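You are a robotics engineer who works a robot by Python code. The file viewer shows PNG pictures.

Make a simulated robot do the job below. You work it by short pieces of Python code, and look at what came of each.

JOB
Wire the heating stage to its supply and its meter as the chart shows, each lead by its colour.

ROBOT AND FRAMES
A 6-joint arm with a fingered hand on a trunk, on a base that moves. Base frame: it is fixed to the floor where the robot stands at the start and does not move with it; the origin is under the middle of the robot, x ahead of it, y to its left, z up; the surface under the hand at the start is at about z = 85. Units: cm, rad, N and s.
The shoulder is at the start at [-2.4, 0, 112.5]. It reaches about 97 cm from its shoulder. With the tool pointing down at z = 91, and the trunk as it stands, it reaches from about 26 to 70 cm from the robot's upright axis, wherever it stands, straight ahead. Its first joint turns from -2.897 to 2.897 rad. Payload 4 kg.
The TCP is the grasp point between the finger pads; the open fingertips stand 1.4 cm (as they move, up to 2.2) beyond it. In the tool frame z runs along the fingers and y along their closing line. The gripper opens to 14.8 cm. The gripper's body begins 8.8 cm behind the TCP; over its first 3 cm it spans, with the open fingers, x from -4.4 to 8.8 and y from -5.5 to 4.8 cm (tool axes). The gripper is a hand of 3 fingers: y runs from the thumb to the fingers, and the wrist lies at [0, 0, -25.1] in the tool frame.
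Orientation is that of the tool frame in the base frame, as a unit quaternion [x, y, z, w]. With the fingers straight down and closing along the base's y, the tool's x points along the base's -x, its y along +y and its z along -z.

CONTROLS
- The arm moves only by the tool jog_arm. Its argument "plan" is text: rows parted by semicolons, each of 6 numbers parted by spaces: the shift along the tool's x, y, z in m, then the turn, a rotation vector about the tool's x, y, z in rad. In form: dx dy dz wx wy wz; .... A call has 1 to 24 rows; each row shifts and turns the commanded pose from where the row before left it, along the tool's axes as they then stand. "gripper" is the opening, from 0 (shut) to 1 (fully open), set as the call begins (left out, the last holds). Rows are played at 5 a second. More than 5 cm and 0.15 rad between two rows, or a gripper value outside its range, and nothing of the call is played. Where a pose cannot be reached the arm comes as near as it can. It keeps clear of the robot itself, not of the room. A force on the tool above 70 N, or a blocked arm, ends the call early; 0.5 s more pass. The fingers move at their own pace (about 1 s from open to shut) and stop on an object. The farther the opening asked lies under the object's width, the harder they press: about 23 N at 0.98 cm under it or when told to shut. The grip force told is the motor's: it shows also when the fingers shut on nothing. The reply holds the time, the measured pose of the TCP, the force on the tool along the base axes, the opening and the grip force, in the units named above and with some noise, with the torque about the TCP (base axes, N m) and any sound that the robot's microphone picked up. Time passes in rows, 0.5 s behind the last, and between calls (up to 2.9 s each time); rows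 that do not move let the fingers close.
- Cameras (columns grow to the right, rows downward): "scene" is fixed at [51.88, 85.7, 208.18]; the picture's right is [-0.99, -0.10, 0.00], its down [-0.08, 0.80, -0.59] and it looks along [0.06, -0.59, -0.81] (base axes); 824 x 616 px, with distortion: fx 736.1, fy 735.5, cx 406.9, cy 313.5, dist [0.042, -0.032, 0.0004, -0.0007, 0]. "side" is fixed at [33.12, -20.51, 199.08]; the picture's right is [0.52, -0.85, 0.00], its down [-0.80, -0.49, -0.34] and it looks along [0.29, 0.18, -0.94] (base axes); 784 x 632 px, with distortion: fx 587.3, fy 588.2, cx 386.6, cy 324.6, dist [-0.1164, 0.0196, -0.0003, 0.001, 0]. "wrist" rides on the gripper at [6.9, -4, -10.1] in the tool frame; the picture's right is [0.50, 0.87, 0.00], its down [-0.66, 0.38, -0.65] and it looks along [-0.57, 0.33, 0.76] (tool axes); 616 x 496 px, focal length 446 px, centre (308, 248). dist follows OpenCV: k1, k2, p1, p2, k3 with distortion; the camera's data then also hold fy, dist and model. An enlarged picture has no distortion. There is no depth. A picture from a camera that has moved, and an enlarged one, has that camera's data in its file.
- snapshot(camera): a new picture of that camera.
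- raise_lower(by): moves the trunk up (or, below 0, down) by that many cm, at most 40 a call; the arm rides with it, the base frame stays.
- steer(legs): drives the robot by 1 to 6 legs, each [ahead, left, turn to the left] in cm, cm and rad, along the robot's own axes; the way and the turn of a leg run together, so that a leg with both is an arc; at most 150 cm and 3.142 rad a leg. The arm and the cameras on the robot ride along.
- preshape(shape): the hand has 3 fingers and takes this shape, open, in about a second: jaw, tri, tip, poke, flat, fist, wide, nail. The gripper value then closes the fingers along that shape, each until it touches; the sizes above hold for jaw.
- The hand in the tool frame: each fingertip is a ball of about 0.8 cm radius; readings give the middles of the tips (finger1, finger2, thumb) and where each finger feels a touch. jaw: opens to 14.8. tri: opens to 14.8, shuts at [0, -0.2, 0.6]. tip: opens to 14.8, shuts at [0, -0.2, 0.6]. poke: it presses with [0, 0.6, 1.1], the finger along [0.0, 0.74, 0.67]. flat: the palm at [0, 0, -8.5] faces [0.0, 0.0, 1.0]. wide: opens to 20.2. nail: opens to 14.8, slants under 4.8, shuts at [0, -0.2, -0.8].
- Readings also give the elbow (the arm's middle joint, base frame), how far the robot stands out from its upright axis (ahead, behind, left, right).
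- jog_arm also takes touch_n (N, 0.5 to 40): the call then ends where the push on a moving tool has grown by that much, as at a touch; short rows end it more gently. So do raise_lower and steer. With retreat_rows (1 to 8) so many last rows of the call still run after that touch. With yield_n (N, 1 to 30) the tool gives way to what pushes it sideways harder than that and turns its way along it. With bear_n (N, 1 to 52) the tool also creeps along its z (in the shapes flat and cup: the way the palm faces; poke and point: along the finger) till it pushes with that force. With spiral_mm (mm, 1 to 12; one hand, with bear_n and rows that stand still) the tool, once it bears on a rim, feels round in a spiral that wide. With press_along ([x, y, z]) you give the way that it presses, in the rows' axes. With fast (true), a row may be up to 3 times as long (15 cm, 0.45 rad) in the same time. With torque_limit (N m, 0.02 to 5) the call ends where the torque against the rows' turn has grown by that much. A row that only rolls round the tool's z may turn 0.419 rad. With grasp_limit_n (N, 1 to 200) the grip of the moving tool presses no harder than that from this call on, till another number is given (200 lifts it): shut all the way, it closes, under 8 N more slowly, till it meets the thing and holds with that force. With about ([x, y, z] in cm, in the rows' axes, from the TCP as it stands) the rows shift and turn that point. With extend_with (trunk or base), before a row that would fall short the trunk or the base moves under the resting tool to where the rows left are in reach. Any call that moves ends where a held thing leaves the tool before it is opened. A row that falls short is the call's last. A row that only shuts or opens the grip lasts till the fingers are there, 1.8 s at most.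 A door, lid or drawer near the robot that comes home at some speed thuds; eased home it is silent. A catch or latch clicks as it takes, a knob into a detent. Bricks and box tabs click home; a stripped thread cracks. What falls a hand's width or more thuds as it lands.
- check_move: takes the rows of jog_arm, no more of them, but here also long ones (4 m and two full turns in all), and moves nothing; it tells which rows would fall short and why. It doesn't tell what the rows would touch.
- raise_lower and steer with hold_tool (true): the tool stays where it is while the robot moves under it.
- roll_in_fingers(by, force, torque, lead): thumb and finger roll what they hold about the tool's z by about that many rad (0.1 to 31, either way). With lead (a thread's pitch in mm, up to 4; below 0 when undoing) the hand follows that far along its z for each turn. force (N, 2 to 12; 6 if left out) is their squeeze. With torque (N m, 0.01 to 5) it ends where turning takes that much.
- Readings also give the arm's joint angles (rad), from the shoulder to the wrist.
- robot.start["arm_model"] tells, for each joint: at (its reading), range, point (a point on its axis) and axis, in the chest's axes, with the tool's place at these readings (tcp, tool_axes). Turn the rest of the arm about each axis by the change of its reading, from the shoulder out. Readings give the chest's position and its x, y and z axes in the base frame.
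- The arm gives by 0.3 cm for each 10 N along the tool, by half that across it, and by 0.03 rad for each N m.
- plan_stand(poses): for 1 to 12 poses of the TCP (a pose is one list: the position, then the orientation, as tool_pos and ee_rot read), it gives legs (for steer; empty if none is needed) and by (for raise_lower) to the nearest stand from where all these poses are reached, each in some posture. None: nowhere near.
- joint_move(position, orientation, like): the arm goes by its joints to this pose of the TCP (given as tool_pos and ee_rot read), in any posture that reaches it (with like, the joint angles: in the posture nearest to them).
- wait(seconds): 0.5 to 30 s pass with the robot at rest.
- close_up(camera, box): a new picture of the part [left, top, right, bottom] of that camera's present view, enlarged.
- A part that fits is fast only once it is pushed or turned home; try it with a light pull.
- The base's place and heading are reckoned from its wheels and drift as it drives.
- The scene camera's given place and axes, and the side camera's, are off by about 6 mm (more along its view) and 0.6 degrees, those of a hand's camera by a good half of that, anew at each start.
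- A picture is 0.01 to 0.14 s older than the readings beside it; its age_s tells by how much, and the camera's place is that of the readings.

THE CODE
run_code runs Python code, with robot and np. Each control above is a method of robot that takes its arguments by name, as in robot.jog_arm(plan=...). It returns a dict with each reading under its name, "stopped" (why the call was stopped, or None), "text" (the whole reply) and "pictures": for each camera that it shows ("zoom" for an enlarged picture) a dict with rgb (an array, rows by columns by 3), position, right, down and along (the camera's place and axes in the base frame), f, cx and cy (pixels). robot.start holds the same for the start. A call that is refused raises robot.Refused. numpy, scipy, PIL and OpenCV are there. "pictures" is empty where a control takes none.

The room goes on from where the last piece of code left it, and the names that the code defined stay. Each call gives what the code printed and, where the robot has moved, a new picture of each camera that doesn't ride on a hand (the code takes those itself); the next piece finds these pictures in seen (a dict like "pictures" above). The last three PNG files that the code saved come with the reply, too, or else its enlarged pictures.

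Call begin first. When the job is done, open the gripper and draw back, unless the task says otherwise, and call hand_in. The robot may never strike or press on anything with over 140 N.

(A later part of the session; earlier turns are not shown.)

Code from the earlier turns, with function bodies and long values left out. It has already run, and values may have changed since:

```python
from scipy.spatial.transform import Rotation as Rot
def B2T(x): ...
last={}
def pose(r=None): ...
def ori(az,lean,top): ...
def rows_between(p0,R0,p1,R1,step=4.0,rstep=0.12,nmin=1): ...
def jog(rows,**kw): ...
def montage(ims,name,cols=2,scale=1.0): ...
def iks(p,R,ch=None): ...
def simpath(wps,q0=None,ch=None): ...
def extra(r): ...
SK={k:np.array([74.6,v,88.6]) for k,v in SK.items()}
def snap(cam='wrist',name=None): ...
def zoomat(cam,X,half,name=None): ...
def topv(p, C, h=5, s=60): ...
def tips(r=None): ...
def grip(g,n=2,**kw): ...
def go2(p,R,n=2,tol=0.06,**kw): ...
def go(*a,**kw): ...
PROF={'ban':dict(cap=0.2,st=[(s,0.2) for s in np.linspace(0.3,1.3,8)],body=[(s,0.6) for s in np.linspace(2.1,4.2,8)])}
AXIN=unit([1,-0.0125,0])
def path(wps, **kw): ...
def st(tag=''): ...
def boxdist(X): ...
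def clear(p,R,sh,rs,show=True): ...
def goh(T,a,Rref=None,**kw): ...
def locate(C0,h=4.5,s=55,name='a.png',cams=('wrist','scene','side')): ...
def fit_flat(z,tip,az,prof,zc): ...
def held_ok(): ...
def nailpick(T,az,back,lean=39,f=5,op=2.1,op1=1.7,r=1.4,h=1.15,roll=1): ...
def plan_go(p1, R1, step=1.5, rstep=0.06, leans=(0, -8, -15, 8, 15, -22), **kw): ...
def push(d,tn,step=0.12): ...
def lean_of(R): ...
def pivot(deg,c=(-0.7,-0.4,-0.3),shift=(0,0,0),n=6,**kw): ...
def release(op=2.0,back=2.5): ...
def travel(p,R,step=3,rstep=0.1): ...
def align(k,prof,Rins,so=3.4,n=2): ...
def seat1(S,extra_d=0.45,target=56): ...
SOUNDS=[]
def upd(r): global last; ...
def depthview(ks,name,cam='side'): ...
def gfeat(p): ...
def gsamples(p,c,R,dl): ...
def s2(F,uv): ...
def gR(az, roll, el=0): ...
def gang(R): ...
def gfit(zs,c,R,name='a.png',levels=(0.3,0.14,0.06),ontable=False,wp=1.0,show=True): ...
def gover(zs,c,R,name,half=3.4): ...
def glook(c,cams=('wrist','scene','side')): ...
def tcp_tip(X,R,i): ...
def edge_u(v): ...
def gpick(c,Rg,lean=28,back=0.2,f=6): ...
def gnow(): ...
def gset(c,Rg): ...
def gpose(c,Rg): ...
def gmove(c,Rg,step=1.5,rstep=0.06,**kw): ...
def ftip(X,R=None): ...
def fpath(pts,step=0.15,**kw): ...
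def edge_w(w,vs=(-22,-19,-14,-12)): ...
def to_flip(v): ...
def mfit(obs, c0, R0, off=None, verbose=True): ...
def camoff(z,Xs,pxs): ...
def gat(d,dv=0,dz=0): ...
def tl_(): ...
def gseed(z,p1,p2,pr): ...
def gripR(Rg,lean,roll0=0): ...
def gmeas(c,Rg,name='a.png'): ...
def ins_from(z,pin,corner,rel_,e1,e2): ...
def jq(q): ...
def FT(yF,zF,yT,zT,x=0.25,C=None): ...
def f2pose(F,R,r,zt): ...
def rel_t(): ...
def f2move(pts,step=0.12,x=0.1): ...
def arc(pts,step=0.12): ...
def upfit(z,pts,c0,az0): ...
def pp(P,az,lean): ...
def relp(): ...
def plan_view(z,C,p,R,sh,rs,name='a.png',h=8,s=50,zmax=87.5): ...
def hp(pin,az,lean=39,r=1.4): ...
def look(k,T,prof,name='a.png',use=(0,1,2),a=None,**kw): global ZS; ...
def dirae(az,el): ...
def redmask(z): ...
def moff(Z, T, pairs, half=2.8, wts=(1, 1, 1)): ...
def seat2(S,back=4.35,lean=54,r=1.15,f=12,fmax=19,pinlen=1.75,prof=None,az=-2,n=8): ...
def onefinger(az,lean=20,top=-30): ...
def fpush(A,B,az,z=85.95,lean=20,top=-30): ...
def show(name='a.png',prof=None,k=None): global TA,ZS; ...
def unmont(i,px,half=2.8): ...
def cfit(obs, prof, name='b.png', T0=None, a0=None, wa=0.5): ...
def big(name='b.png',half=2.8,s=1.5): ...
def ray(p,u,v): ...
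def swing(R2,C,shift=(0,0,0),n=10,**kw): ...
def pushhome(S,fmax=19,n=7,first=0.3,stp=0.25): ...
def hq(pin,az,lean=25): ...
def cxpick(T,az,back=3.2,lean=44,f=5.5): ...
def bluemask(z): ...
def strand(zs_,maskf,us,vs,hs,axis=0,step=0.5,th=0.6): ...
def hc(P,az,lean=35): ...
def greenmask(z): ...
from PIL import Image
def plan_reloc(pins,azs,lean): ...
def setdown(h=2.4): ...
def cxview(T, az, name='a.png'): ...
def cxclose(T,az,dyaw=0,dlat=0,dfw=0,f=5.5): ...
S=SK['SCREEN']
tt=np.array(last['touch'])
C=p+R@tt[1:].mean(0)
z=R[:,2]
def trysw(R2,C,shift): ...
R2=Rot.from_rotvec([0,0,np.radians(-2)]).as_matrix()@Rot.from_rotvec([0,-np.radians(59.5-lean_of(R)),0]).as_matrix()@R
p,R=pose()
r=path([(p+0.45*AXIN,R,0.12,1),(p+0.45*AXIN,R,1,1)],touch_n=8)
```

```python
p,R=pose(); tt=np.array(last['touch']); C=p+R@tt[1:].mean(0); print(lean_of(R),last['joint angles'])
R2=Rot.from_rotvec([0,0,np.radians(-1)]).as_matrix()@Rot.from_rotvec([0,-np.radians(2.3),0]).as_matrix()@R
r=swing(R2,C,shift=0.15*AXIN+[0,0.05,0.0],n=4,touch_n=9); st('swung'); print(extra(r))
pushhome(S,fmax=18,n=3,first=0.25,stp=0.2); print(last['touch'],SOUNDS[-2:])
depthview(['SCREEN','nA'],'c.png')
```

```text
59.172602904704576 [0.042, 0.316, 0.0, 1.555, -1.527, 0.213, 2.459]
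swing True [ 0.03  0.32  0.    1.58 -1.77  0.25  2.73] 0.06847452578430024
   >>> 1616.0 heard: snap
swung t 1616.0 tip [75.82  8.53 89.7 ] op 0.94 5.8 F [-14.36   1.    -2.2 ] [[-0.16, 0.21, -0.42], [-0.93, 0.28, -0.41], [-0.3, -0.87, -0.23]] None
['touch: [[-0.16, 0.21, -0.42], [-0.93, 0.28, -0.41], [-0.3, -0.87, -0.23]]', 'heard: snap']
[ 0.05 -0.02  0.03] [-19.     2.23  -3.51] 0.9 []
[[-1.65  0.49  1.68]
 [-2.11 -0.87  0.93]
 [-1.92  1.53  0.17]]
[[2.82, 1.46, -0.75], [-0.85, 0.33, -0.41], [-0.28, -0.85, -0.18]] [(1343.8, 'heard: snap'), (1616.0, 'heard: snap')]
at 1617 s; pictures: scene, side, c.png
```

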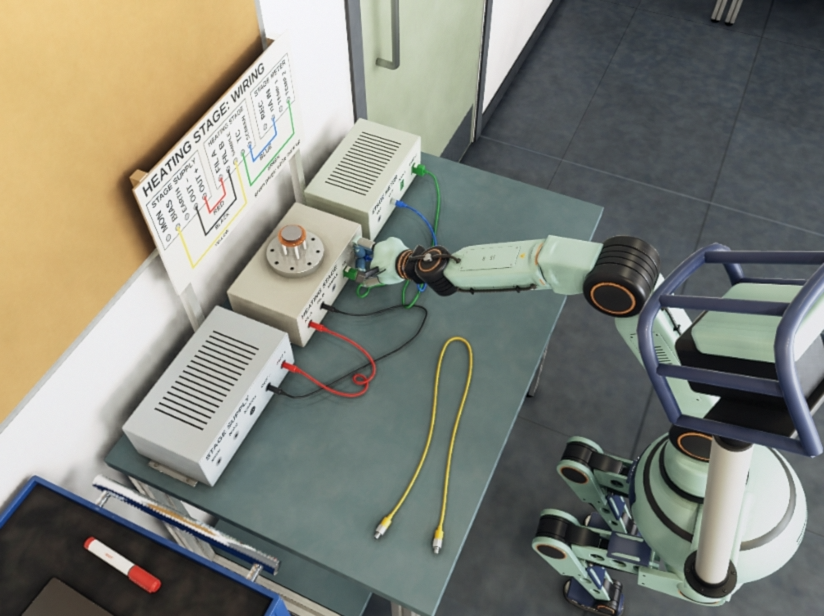

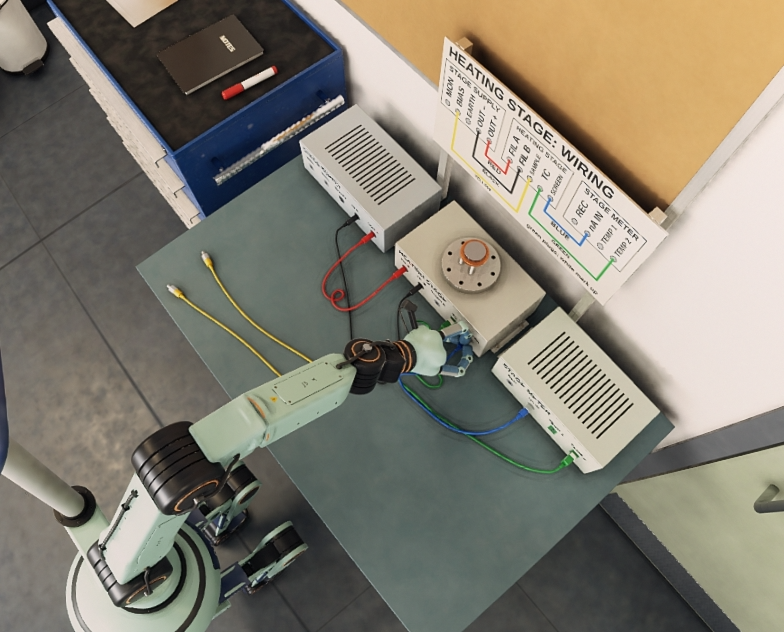

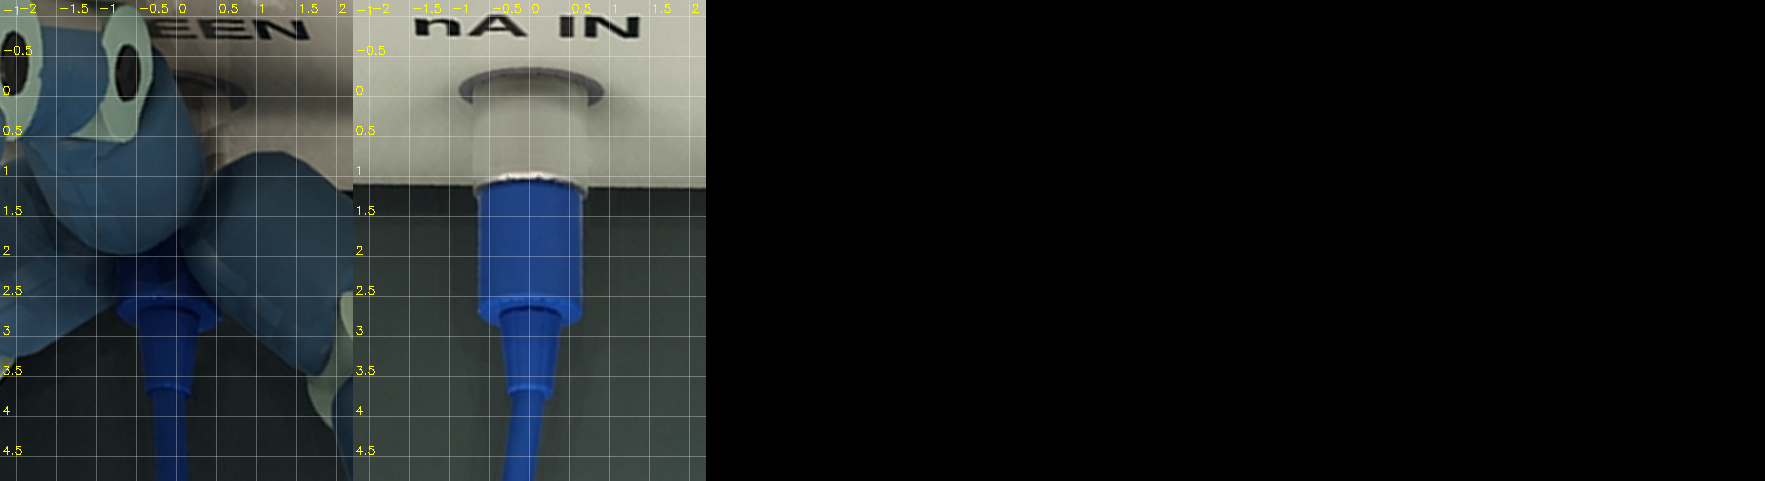

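```python
p,R=pose(); ok,qs=simpath([(p-1.2*AXIN,R),(p-3.7*AXIN+[0,0,4.5],R)]); print(ok,qs[-1],np.abs(np.diff(qs,axis=0)).max())
F=B2T(last.get('mean force',last['force']))
jog(rows_between(p,R,p+F*0.022,R,0.2)+[np.zeros(6)]); print(B2T(last['force']))
p,R=pose(); r=jog(rows_between(p,R,p-0.8*AXIN+[0,0,0.1],R,0.25)+[np.zeros(6)],gripper=2.1/14.8); print(extra(r),r['opening'])
depthview(['SCREEN','nA'],'c.png')
sc_=zoomat('scene',[68,10,88],12); Image.fromarray(sc_['rgb']).save('b.png'); w=snap('wrist'); Image.fromarray(w['rgb']).save('a.png')
```

```text
True [ 0.04  0.18  0.    1.67 -1.57  0.22  2.51] 0.09095064089376947
[-7.24  0.21 -0.4 ]
['touch: [[3.91, 2.1, -0.73], -, -]'] 2.22
at 1620 s; pictures: scene, side, c.png, b.png, a.png
```

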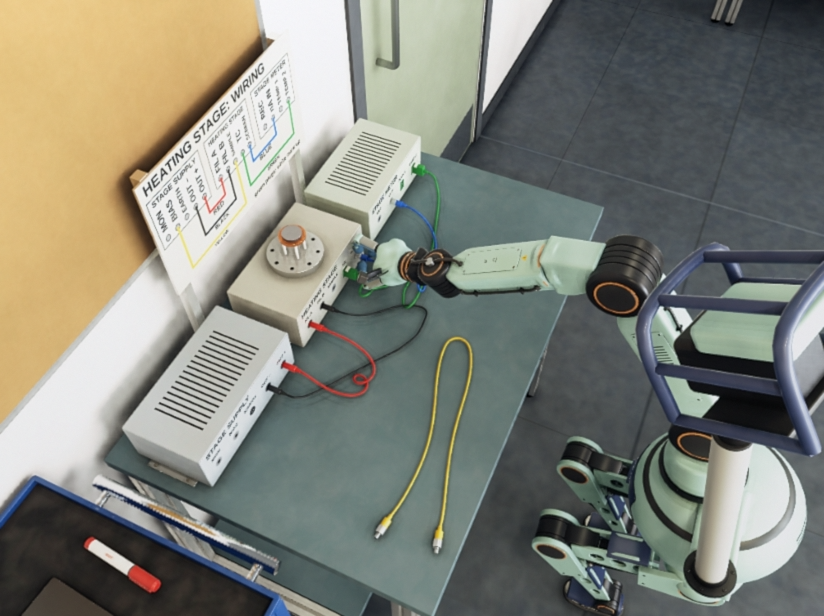

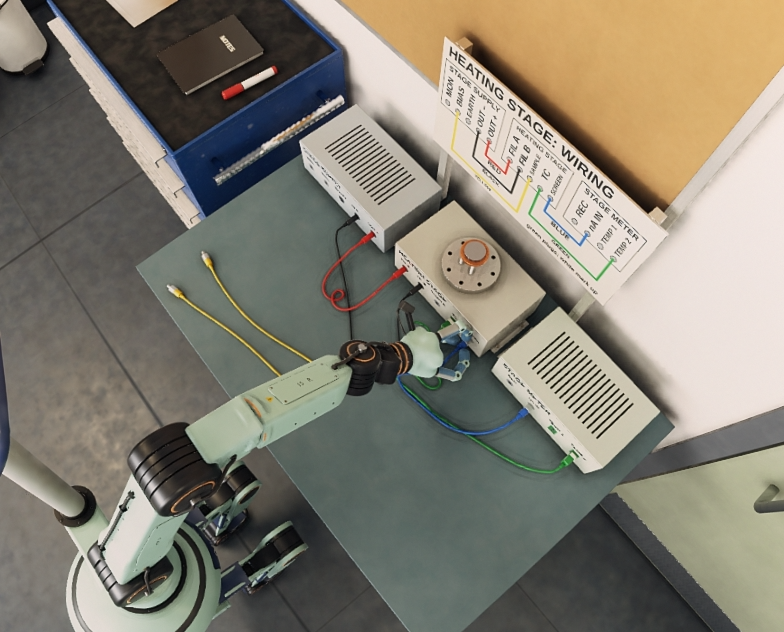

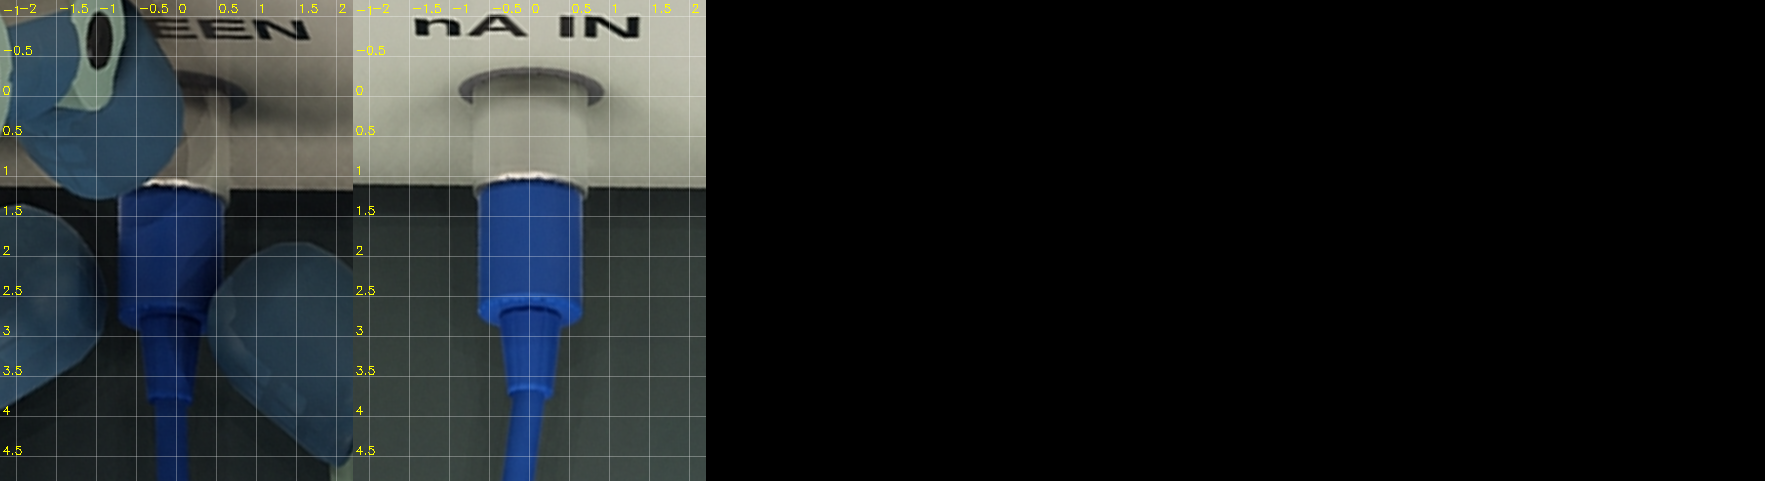

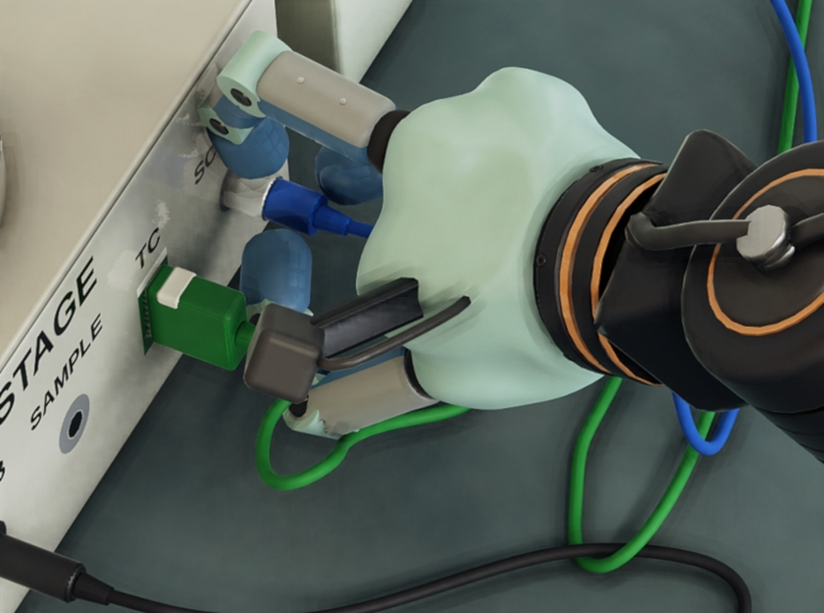

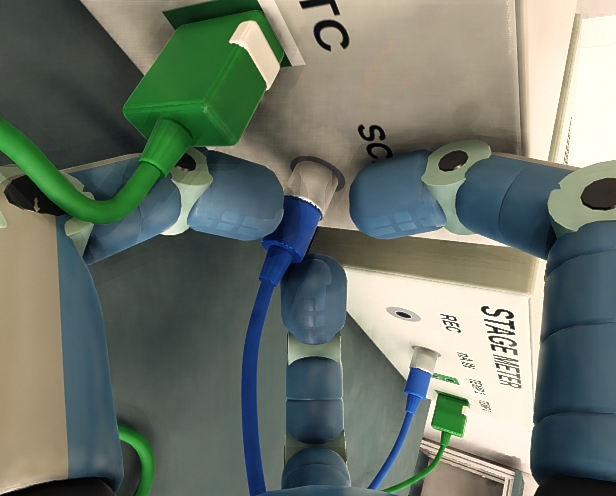

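```python
p,R=pose(); W=[(p-2.2*AXIN+[0,-0.2,0.2],R),(p-3.6*AXIN+[0,-2.2,2.2],R)]
ok,qs=simpath(W); print(ok,qs[-1]); assert ok
r=path([(W[0][0],R,0.5,1),(W[1][0],R,0.6,1)],touch_n=4); print(extra(r),B2T(r['force']))
sc_=zoomat('scene',[68,10,88],12); Image.fromarray(sc_['rgb']).save('b.png'); w=snap('wrist'); Image.fromarray(w['rgb']).save('a.png')
```

```text
True [ 0.08  0.19  0.    1.72 -1.96  0.21  2.9 ]
[] [-0.25 -0.82 -0.5 ]
at 1622 s; pictures: scene, side, b.png, a.png
```

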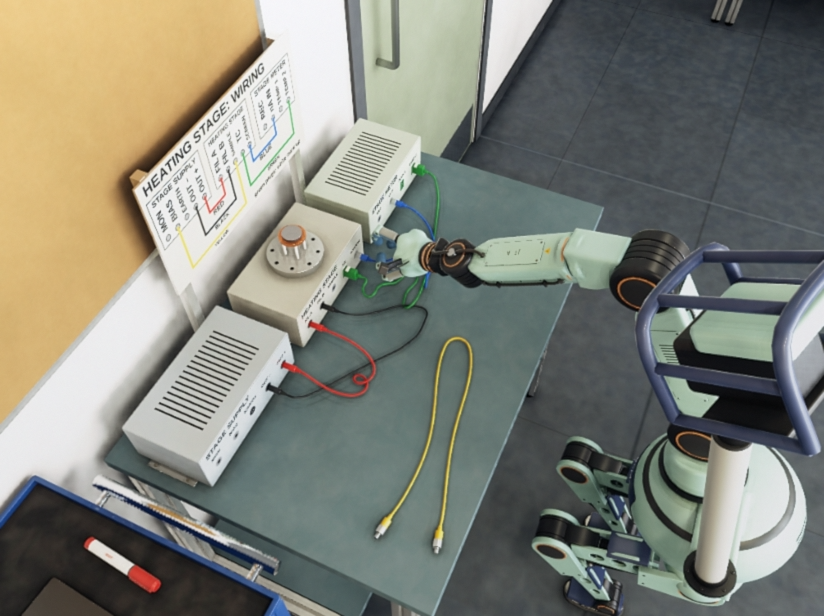

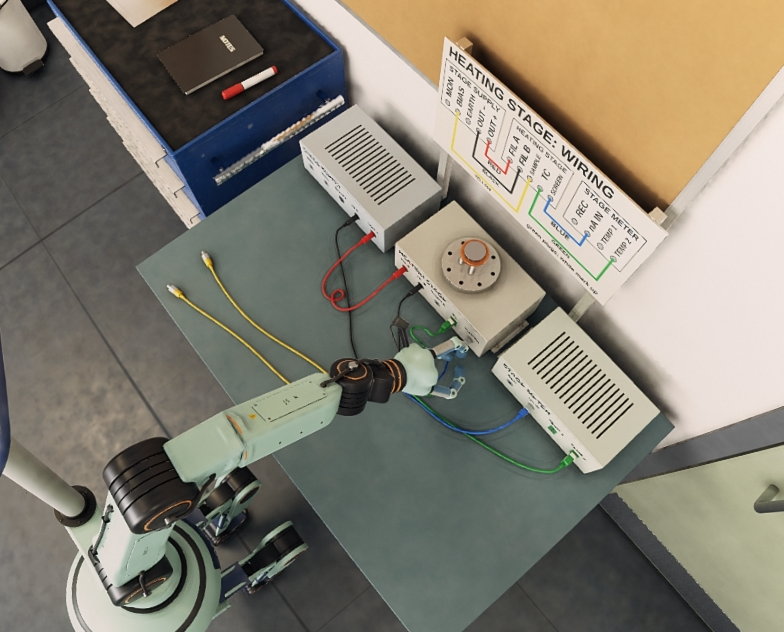

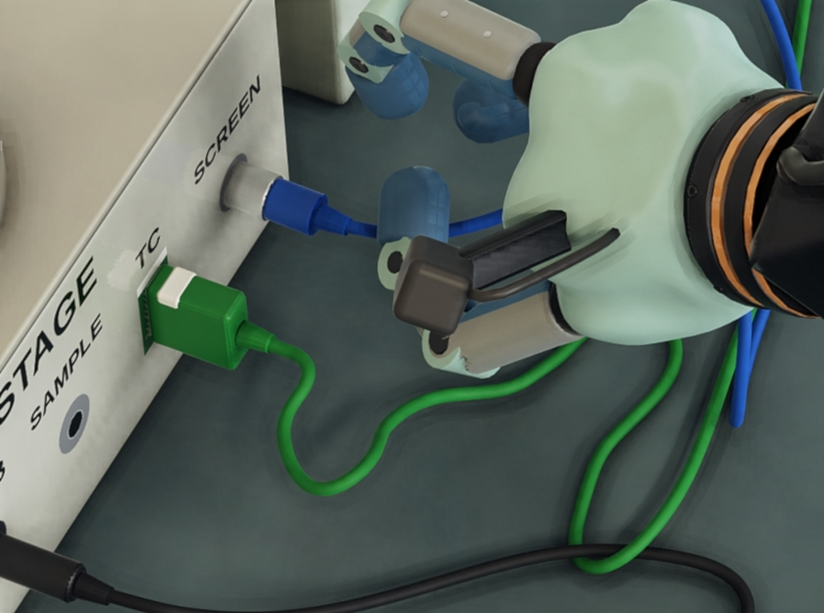

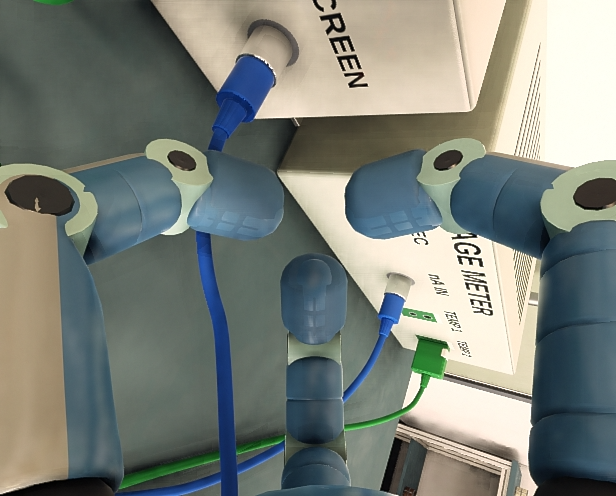

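```python
p,R=pose(); W=[(p+[-1,0,4],Rot.from_rotvec([0,np.radians(8),0]).as_matrix()@R),(np.array([58,-2,102.]),ori(0,35,30))]
ok,qs=simpath(W); print(ok,qs[-1],np.abs(np.diff(qs,axis=0)).max()); assert ok
path([(W[0][0],W[0][1],1.0,0.03)]); go(*W[1],quiet=True)
sc_=zoomat('scene',[62,16,87],16); Image.fromarray(sc_['rgb']).save('b.png'); sd=zoomat('side',[62,16,87],16); Image.fromarray(sd['rgb']).save('c.png')
strand([sc_,sd],greenmask,np.arange(57,71,0.1),np.arange(8,22,0.1),np.arange(85,93,0.1),axis=0,step=1)
```

```text
True [0.49 0.07 0.   1.38 0.45 0.96 0.44] 0.4105115105470567
58.0 [(array([58.  ,  9.14, 90.63]), 0.3), (array([58.  , 11.54, 89.95]), 1.1)]
59.0 [(array([59.  , 10.04, 85.23]), 0.3), (array([59.  , 13.33, 86.47]), 7.4)]
60.0 [(array([60.  , 13.2 , 90.01]), 0.8), (array([60.  , 14.86, 85.52]), 0.6)]
61.0 [(array([61.  ,  8.39, 85.65]), 1.2), (array([61.  , 13.27, 86.53]), 2.8)]
64.0 [(array([64.  ,  8.02, 86.16]), 0.3)]
65.0 [(array([65.  ,  9.41, 85.25]), 0.6)]
66.0 [(array([66.  , 10.89, 86.  ]), 1.2), (array([66.  , 15.99, 90.39]), 0.9)]
67.0 [(array([67.  , 14.12, 87.31]), 2.2), (array([67.  , 17.48, 88.78]), 0.9)]
68.0 [(array([68.  , 17.47, 88.65]), 0.8)]
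69.0 [(array([69.  , 15.64, 89.6 ]), 2.9)]
70.0 [(array([70.  , 14.57, 87.2 ]), 3.5)]
at 1625 s; pictures: scene, side, b.png, c.png
```

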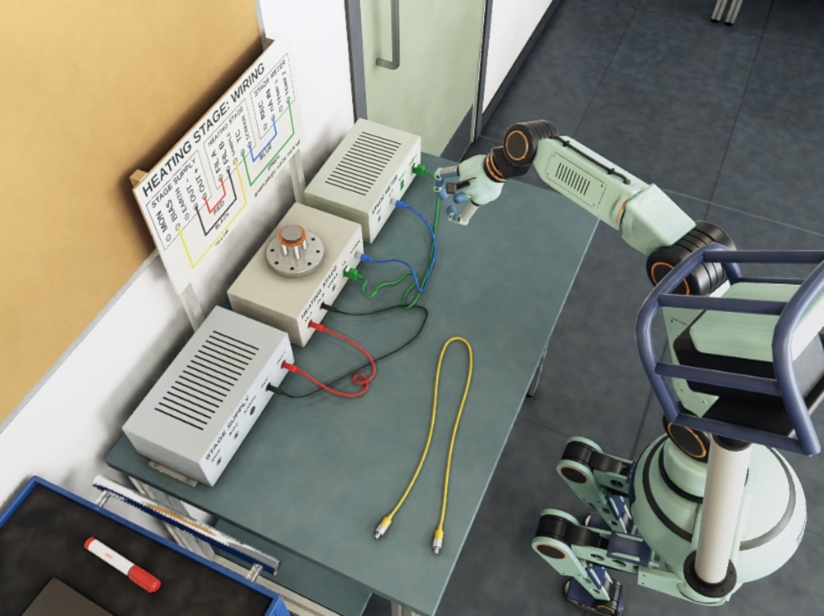

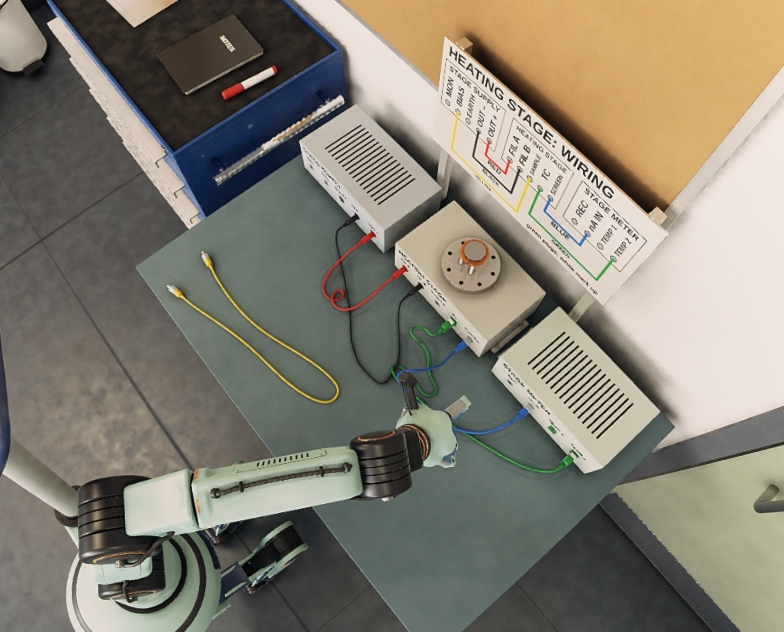

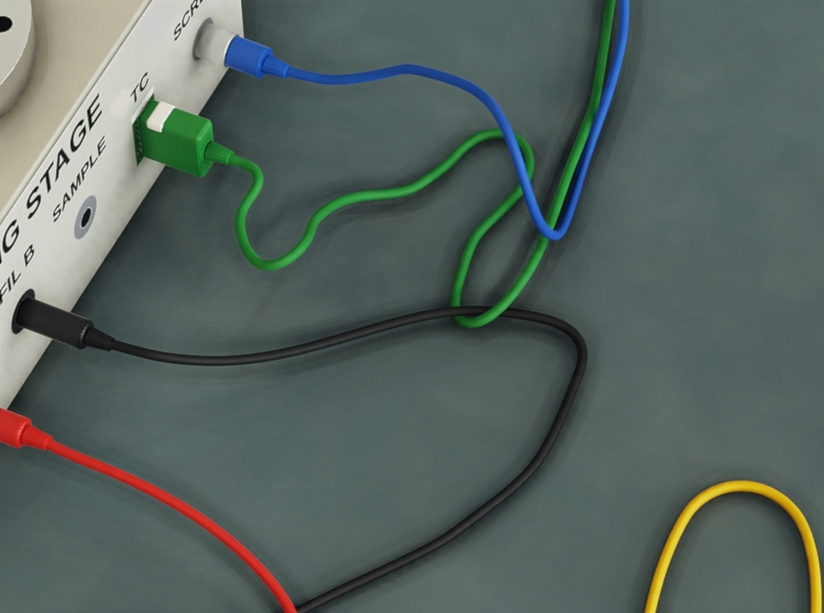

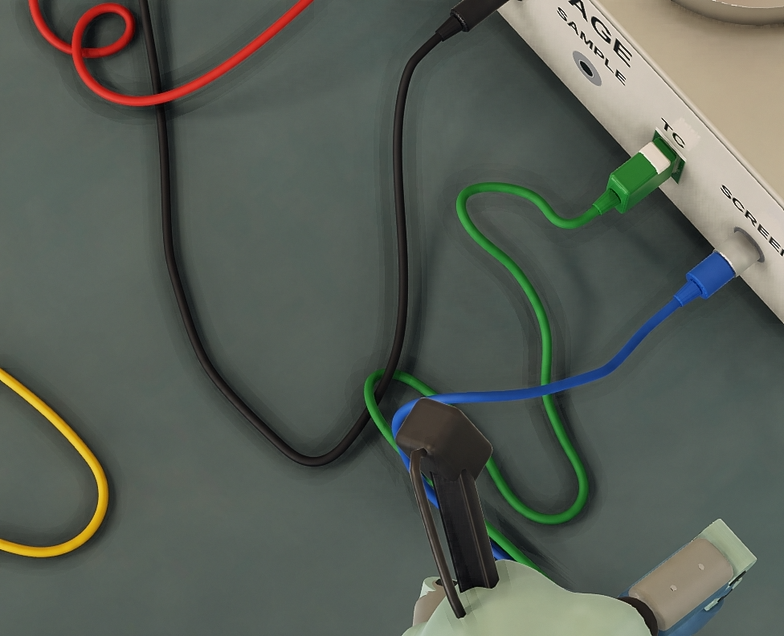

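```python
grip(0.3/14.8,5,grasp_limit_n=200)
R=ori(0,12,30); c=np.array(last['fingertips']).mean(0)
def at(P): return np.array(P,float)-R@c
A=np.array([67.4,17.3,92.0]); B=np.array([67.2,17.0,86.6]); D=np.array([65.8,16.0,86.4])
clear(at(B),R,'nail',0.9)
ok,qs=simpath([(at(A+[0,0,5]),R),(at(B),R),(at(D),R)]); print(ok,qs[-1]); assert ok
go(at(A+[0,0,5]),R,quiet=True); go2(at(A),R,step=1.5)
w=snap('wrist'); Image.fromarray(w['rgb']).save('a.png')
r=path([(at(B),R,0.5,1),(at(D),R,0.5,1)],touch_n=3); print(tips(),extra(r))
sc_=zoomat('scene',[66,16,87],10); Image.fromarray(sc_['rgb']).save('b.png'); w=snap('wrist'); Image.fromarray(w['rgb']).save('c.png')
```

```text
grip 0.34 0.1 [[0.81, 0.37, -0.77], [-0.83, 0.49, -0.77], [-0.05, -1.01, -0.82]] F [-0.04 -0.22  0.15] []
clear box 2.17 f11 table 0.77 f20
True [0.02 0.48 0.   1.03 0.01 1.18 1.03]
go2 err [0.03 0.02 0.01] ang 0.011 F [ 0.28  0.1  -0.1 ] []
[[66.88 16.2  86.63]
 [65.52 15.37 86.31]
 [65.45 17.06 86.35]] []
at 1635 s; pictures: scene, side, a.png, b.png, c.png
```

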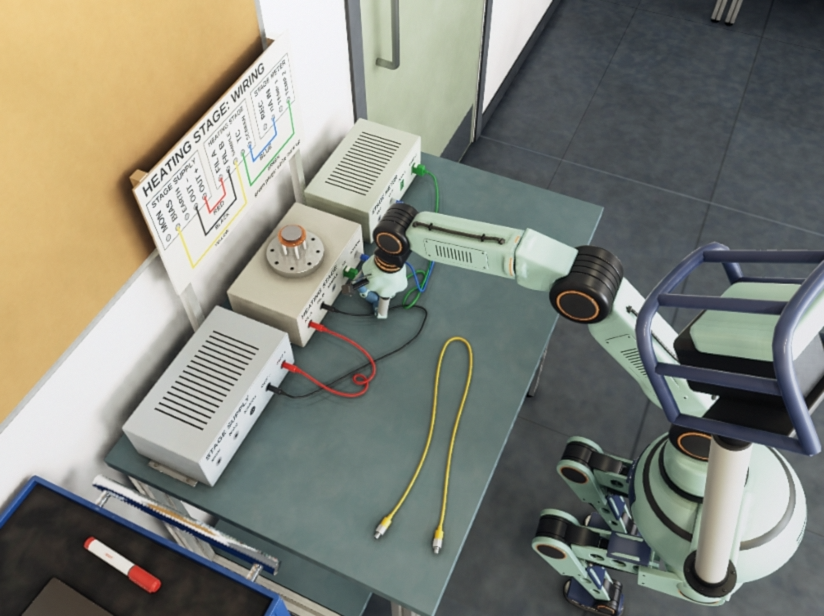

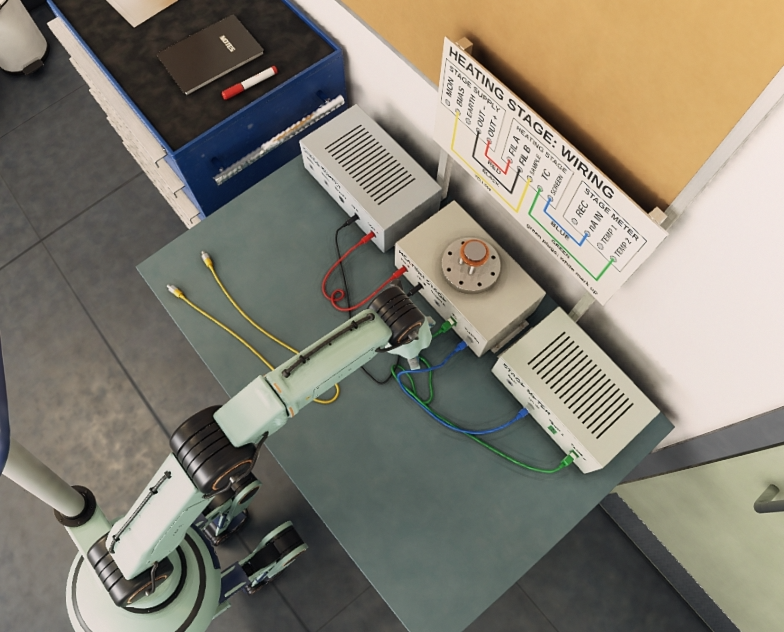

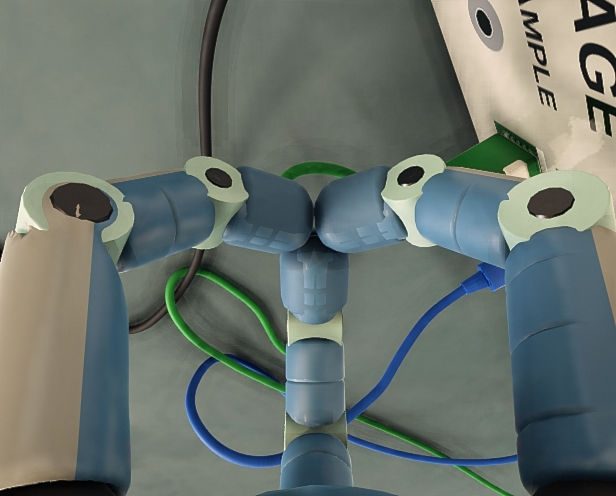

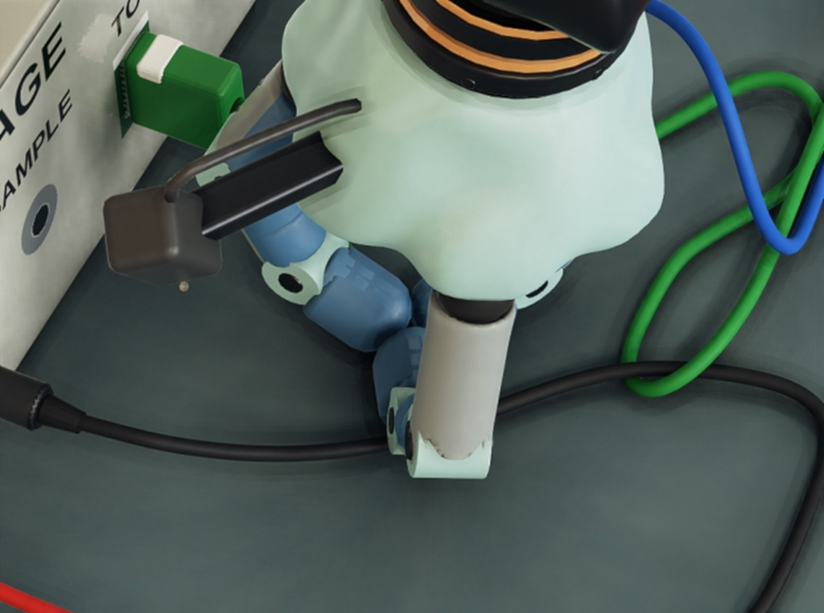

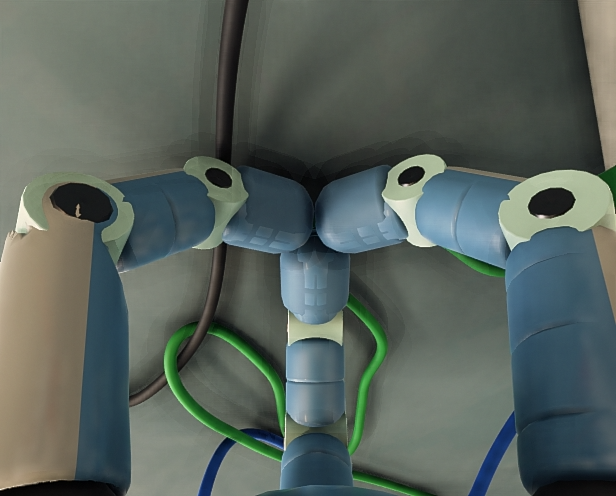

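```python
p,R=pose(); path([(p+[-0.3,0,3],R,0.6,1),(p+[-2,1,14],R,2,1)])
W=[(np.array([52,35,102.]),ori(40,30,30))]
ok,qs=simpath(W); print(ok,qs[-1]); assert ok
go(*W[0],quiet=True); grip(8/14.8,4)
sc_=zoomat('scene',[62,16,87],16); Image.fromarray(sc_['rgb']).save('b.png'); sd=zoomat('side',[62,16,87],16); Image.fromarray(sd['rgb']).save('c.png')
strand([sc_,sd],greenmask,np.arange(62,71,0.1),np.arange(8,22,0.1),np.arange(85,93,0.1),axis=1,step=1)
```

```text
True [-0.29 -0.06  0.    1.5   0.17  1.    0.55]
grip 7.93 0.1 [[4.06, 2.41, 0.64], [-4.22, 2.39, 0.56], [0.05, -4.87, 0.59]] F [-0.   -0.02  0.01] []
8.0 [(array([62.98,  8.  , 85.38]), 0.9)]
9.0 [(array([63.56,  9.  , 85.43]), 1.0)]
11.0 [(array([65.24, 11.  , 86.16]), 1.1)]
12.0 [(array([65.53, 12.  , 86.49]), 2.0)]
13.0 [(array([65.65, 13.  , 86.48]), 3.3)]
14.0 [(array([65.38, 14.  , 87.18]), 4.8), (array([69.52, 14.  , 88.92]), 1.3)]
15.0 [(array([64.91, 15.  , 88.37]), 5.4), (array([68.94, 15.  , 88.41]), 1.9)]
16.0 [(array([64.98, 16.  , 88.15]), 2.7), (array([67.92, 16.  , 87.79]), 1.0)]
17.0 [(array([65.99, 17.  , 87.65]), 0.3)]
at 1641 s; pictures: scene, side, b.png, c.png
```

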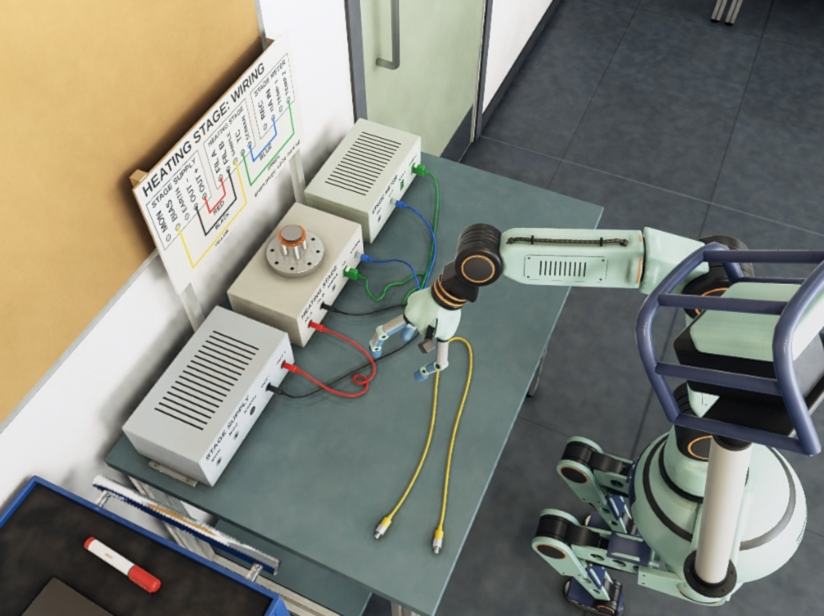

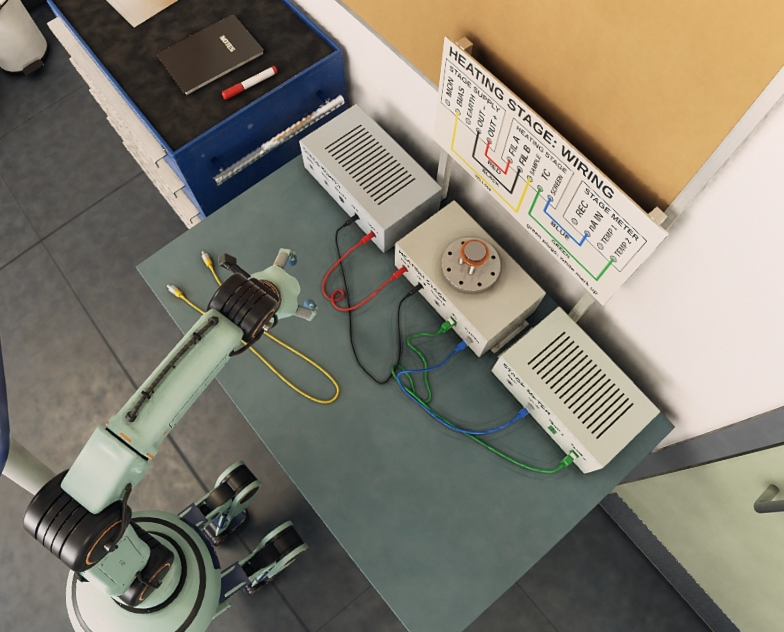

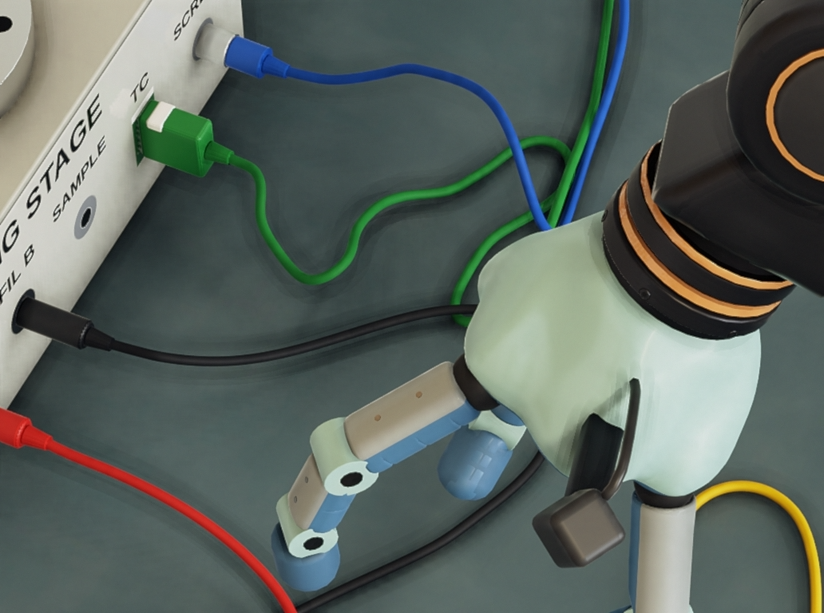

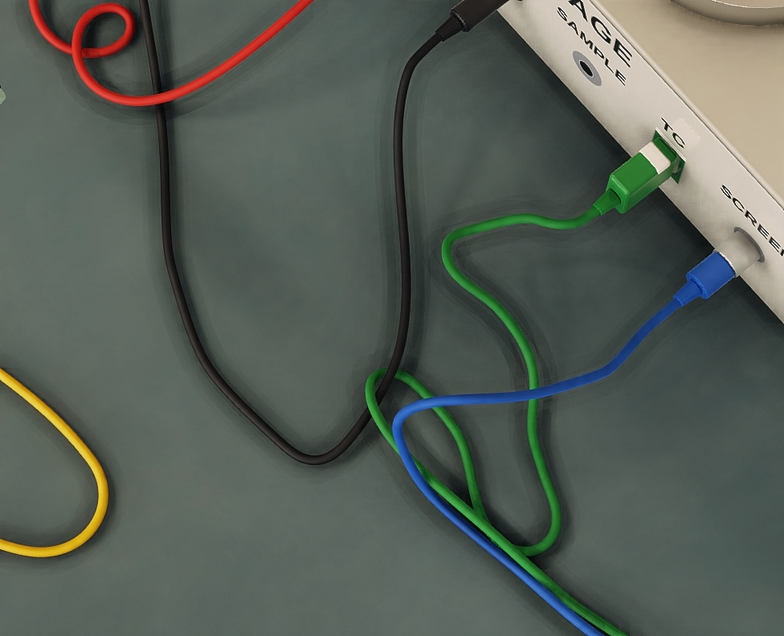

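```python
for az_,pin in [(82,(44.4,58.2,86.2)),(103,(35.2,56.6,86.2))]:
    for lean in [27,39]:
        print(az_,lean,iks(*hq(np.array(pin),az_,lean))[1])
p1,R1=hq(np.array([44.4,58.2,93.0]),82,27)
ok,qs=simpath([(p1+[0,0,3],R1),(p1,R1)]); print(ok,qs[-1]); assert ok
go(p1+[0,0,3],R1,quiet=True); go(p1,R1,quiet=True)
zz=locate([44.5,59.2,85.72],h=4,s=62)
```

```text
82 27 (array([-0.68,  0.3 ,  0.  ,  1.49,  0.24,  0.84,  0.13]), True)
82 39 (array([-0.61,  0.24,  0.  ,  1.65,  0.6 ,  0.68, -0.23]), True)
103 27 (array([-0.73,  0.17,  0.  ,  1.7 ,  0.33,  0.89, -0.23]), True)
103 39 (array([-0.63,  0.15,  0.  ,  1.8 ,  0.67,  0.84, -0.57]), True)
True [-0.7   0.26  0.    1.35  0.2   1.    0.2 ]
at 1644 s; pictures: scene, side, a.png
```

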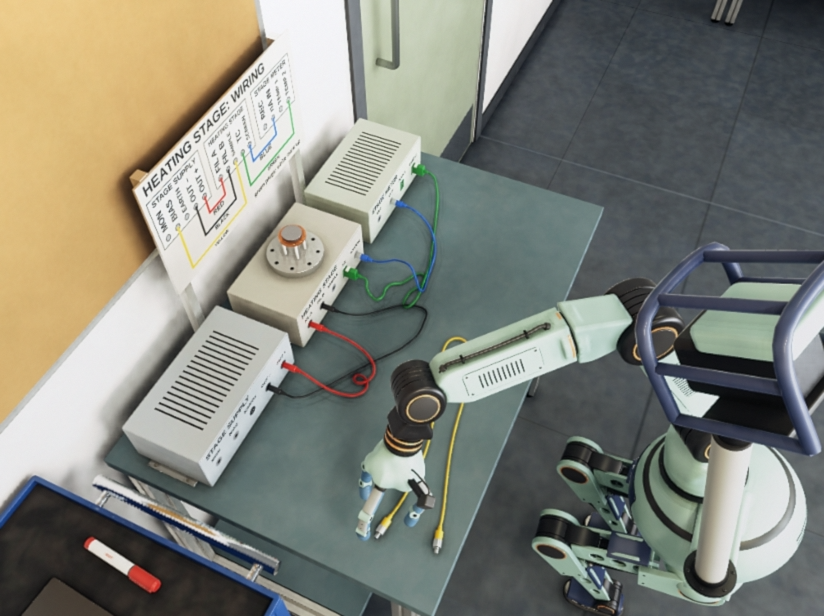

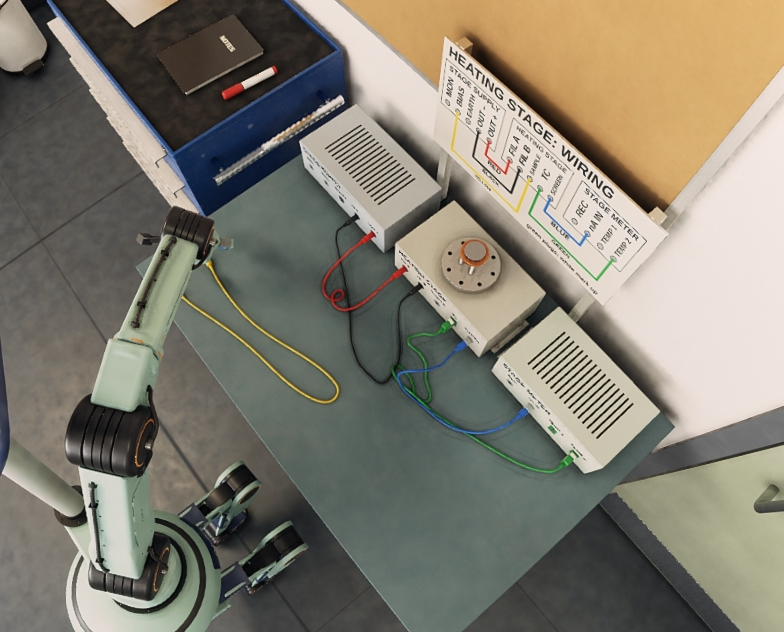

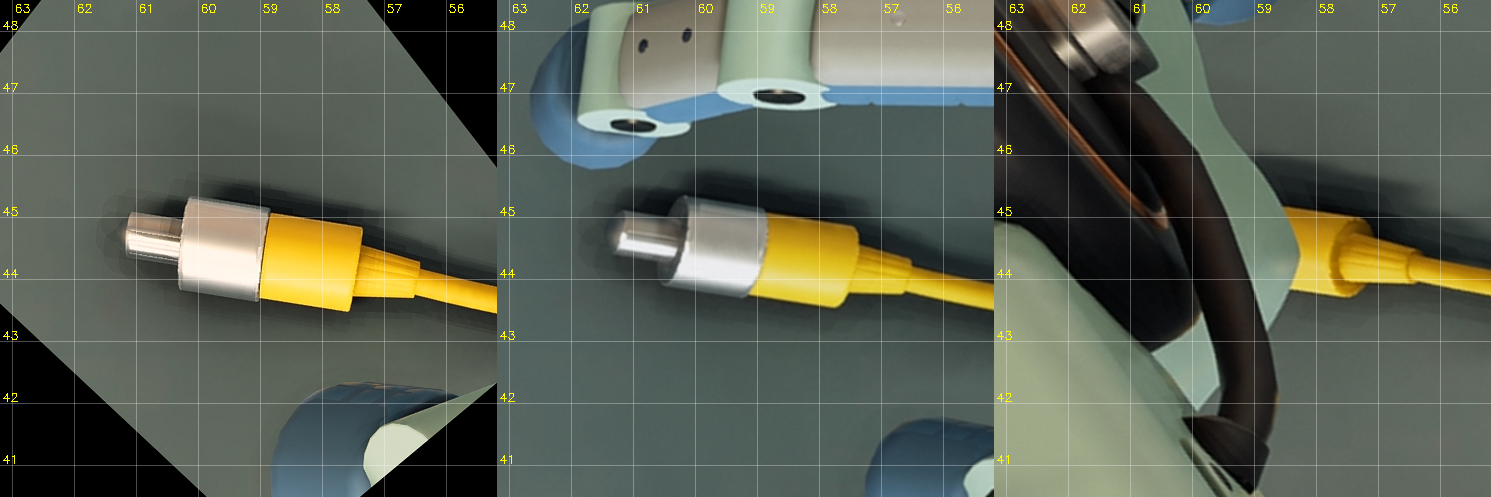

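```python
sd=zoomat('side',[58,32,86],26); sc_=zoomat('scene',[58,32,86],26)
montage([topv(sd,np.array([57,31,85.3]),20,18),topv(sc_,np.array([57,31,85.3]),20,18)],'a.png',2)
strand([sc_,sd],redmask,np.arange(54,71,0.15),np.arange(26,44,0.1),np.arange(85,94,0.15),axis=1,step=1)
```

```text
29.0 [(array([62.94, 29.  , 87.09]), 0.8)]
30.0 [(array([60.6 , 30.  , 86.28]), 0.8)]
31.0 [(array([59.67, 31.  , 86.  ]), 1.2)]
32.0 [(array([59.22, 32.  , 87.12]), 5.0), (array([60.84, 32.  , 92.16]), 0.5)]
33.0 [(array([58.56, 33.  , 89.91]), 1.2), (array([59.25, 33.  , 85.76]), 1.7)]
34.0 [(array([58.21, 34.  , 92.94]), 2.0), (array([59.58, 34.  , 85.82]), 2.3), (array([62.37, 34.  , 85.3 ]), 0.6)]
35.0 [(array([59.04, 35.  , 86.78]), 3.6), (array([60.69, 35.  , 85.39]), 0.5), (array([61.87, 35.  , 85.35]), 0.5)]
36.0 [(array([59.3 , 36.  , 87.97]), 5.7)]
37.0 [(array([59.62, 37.  , 85.45]), 0.9), (array([60.54, 37.  , 89.47]), 1.7)]
38.0 [(array([60.46, 38.  , 85.73]), 0.6)]
39.0 [(array([62.54, 39.  , 86.18]), 0.6)]
at 1644 s; pictures: a.png
```

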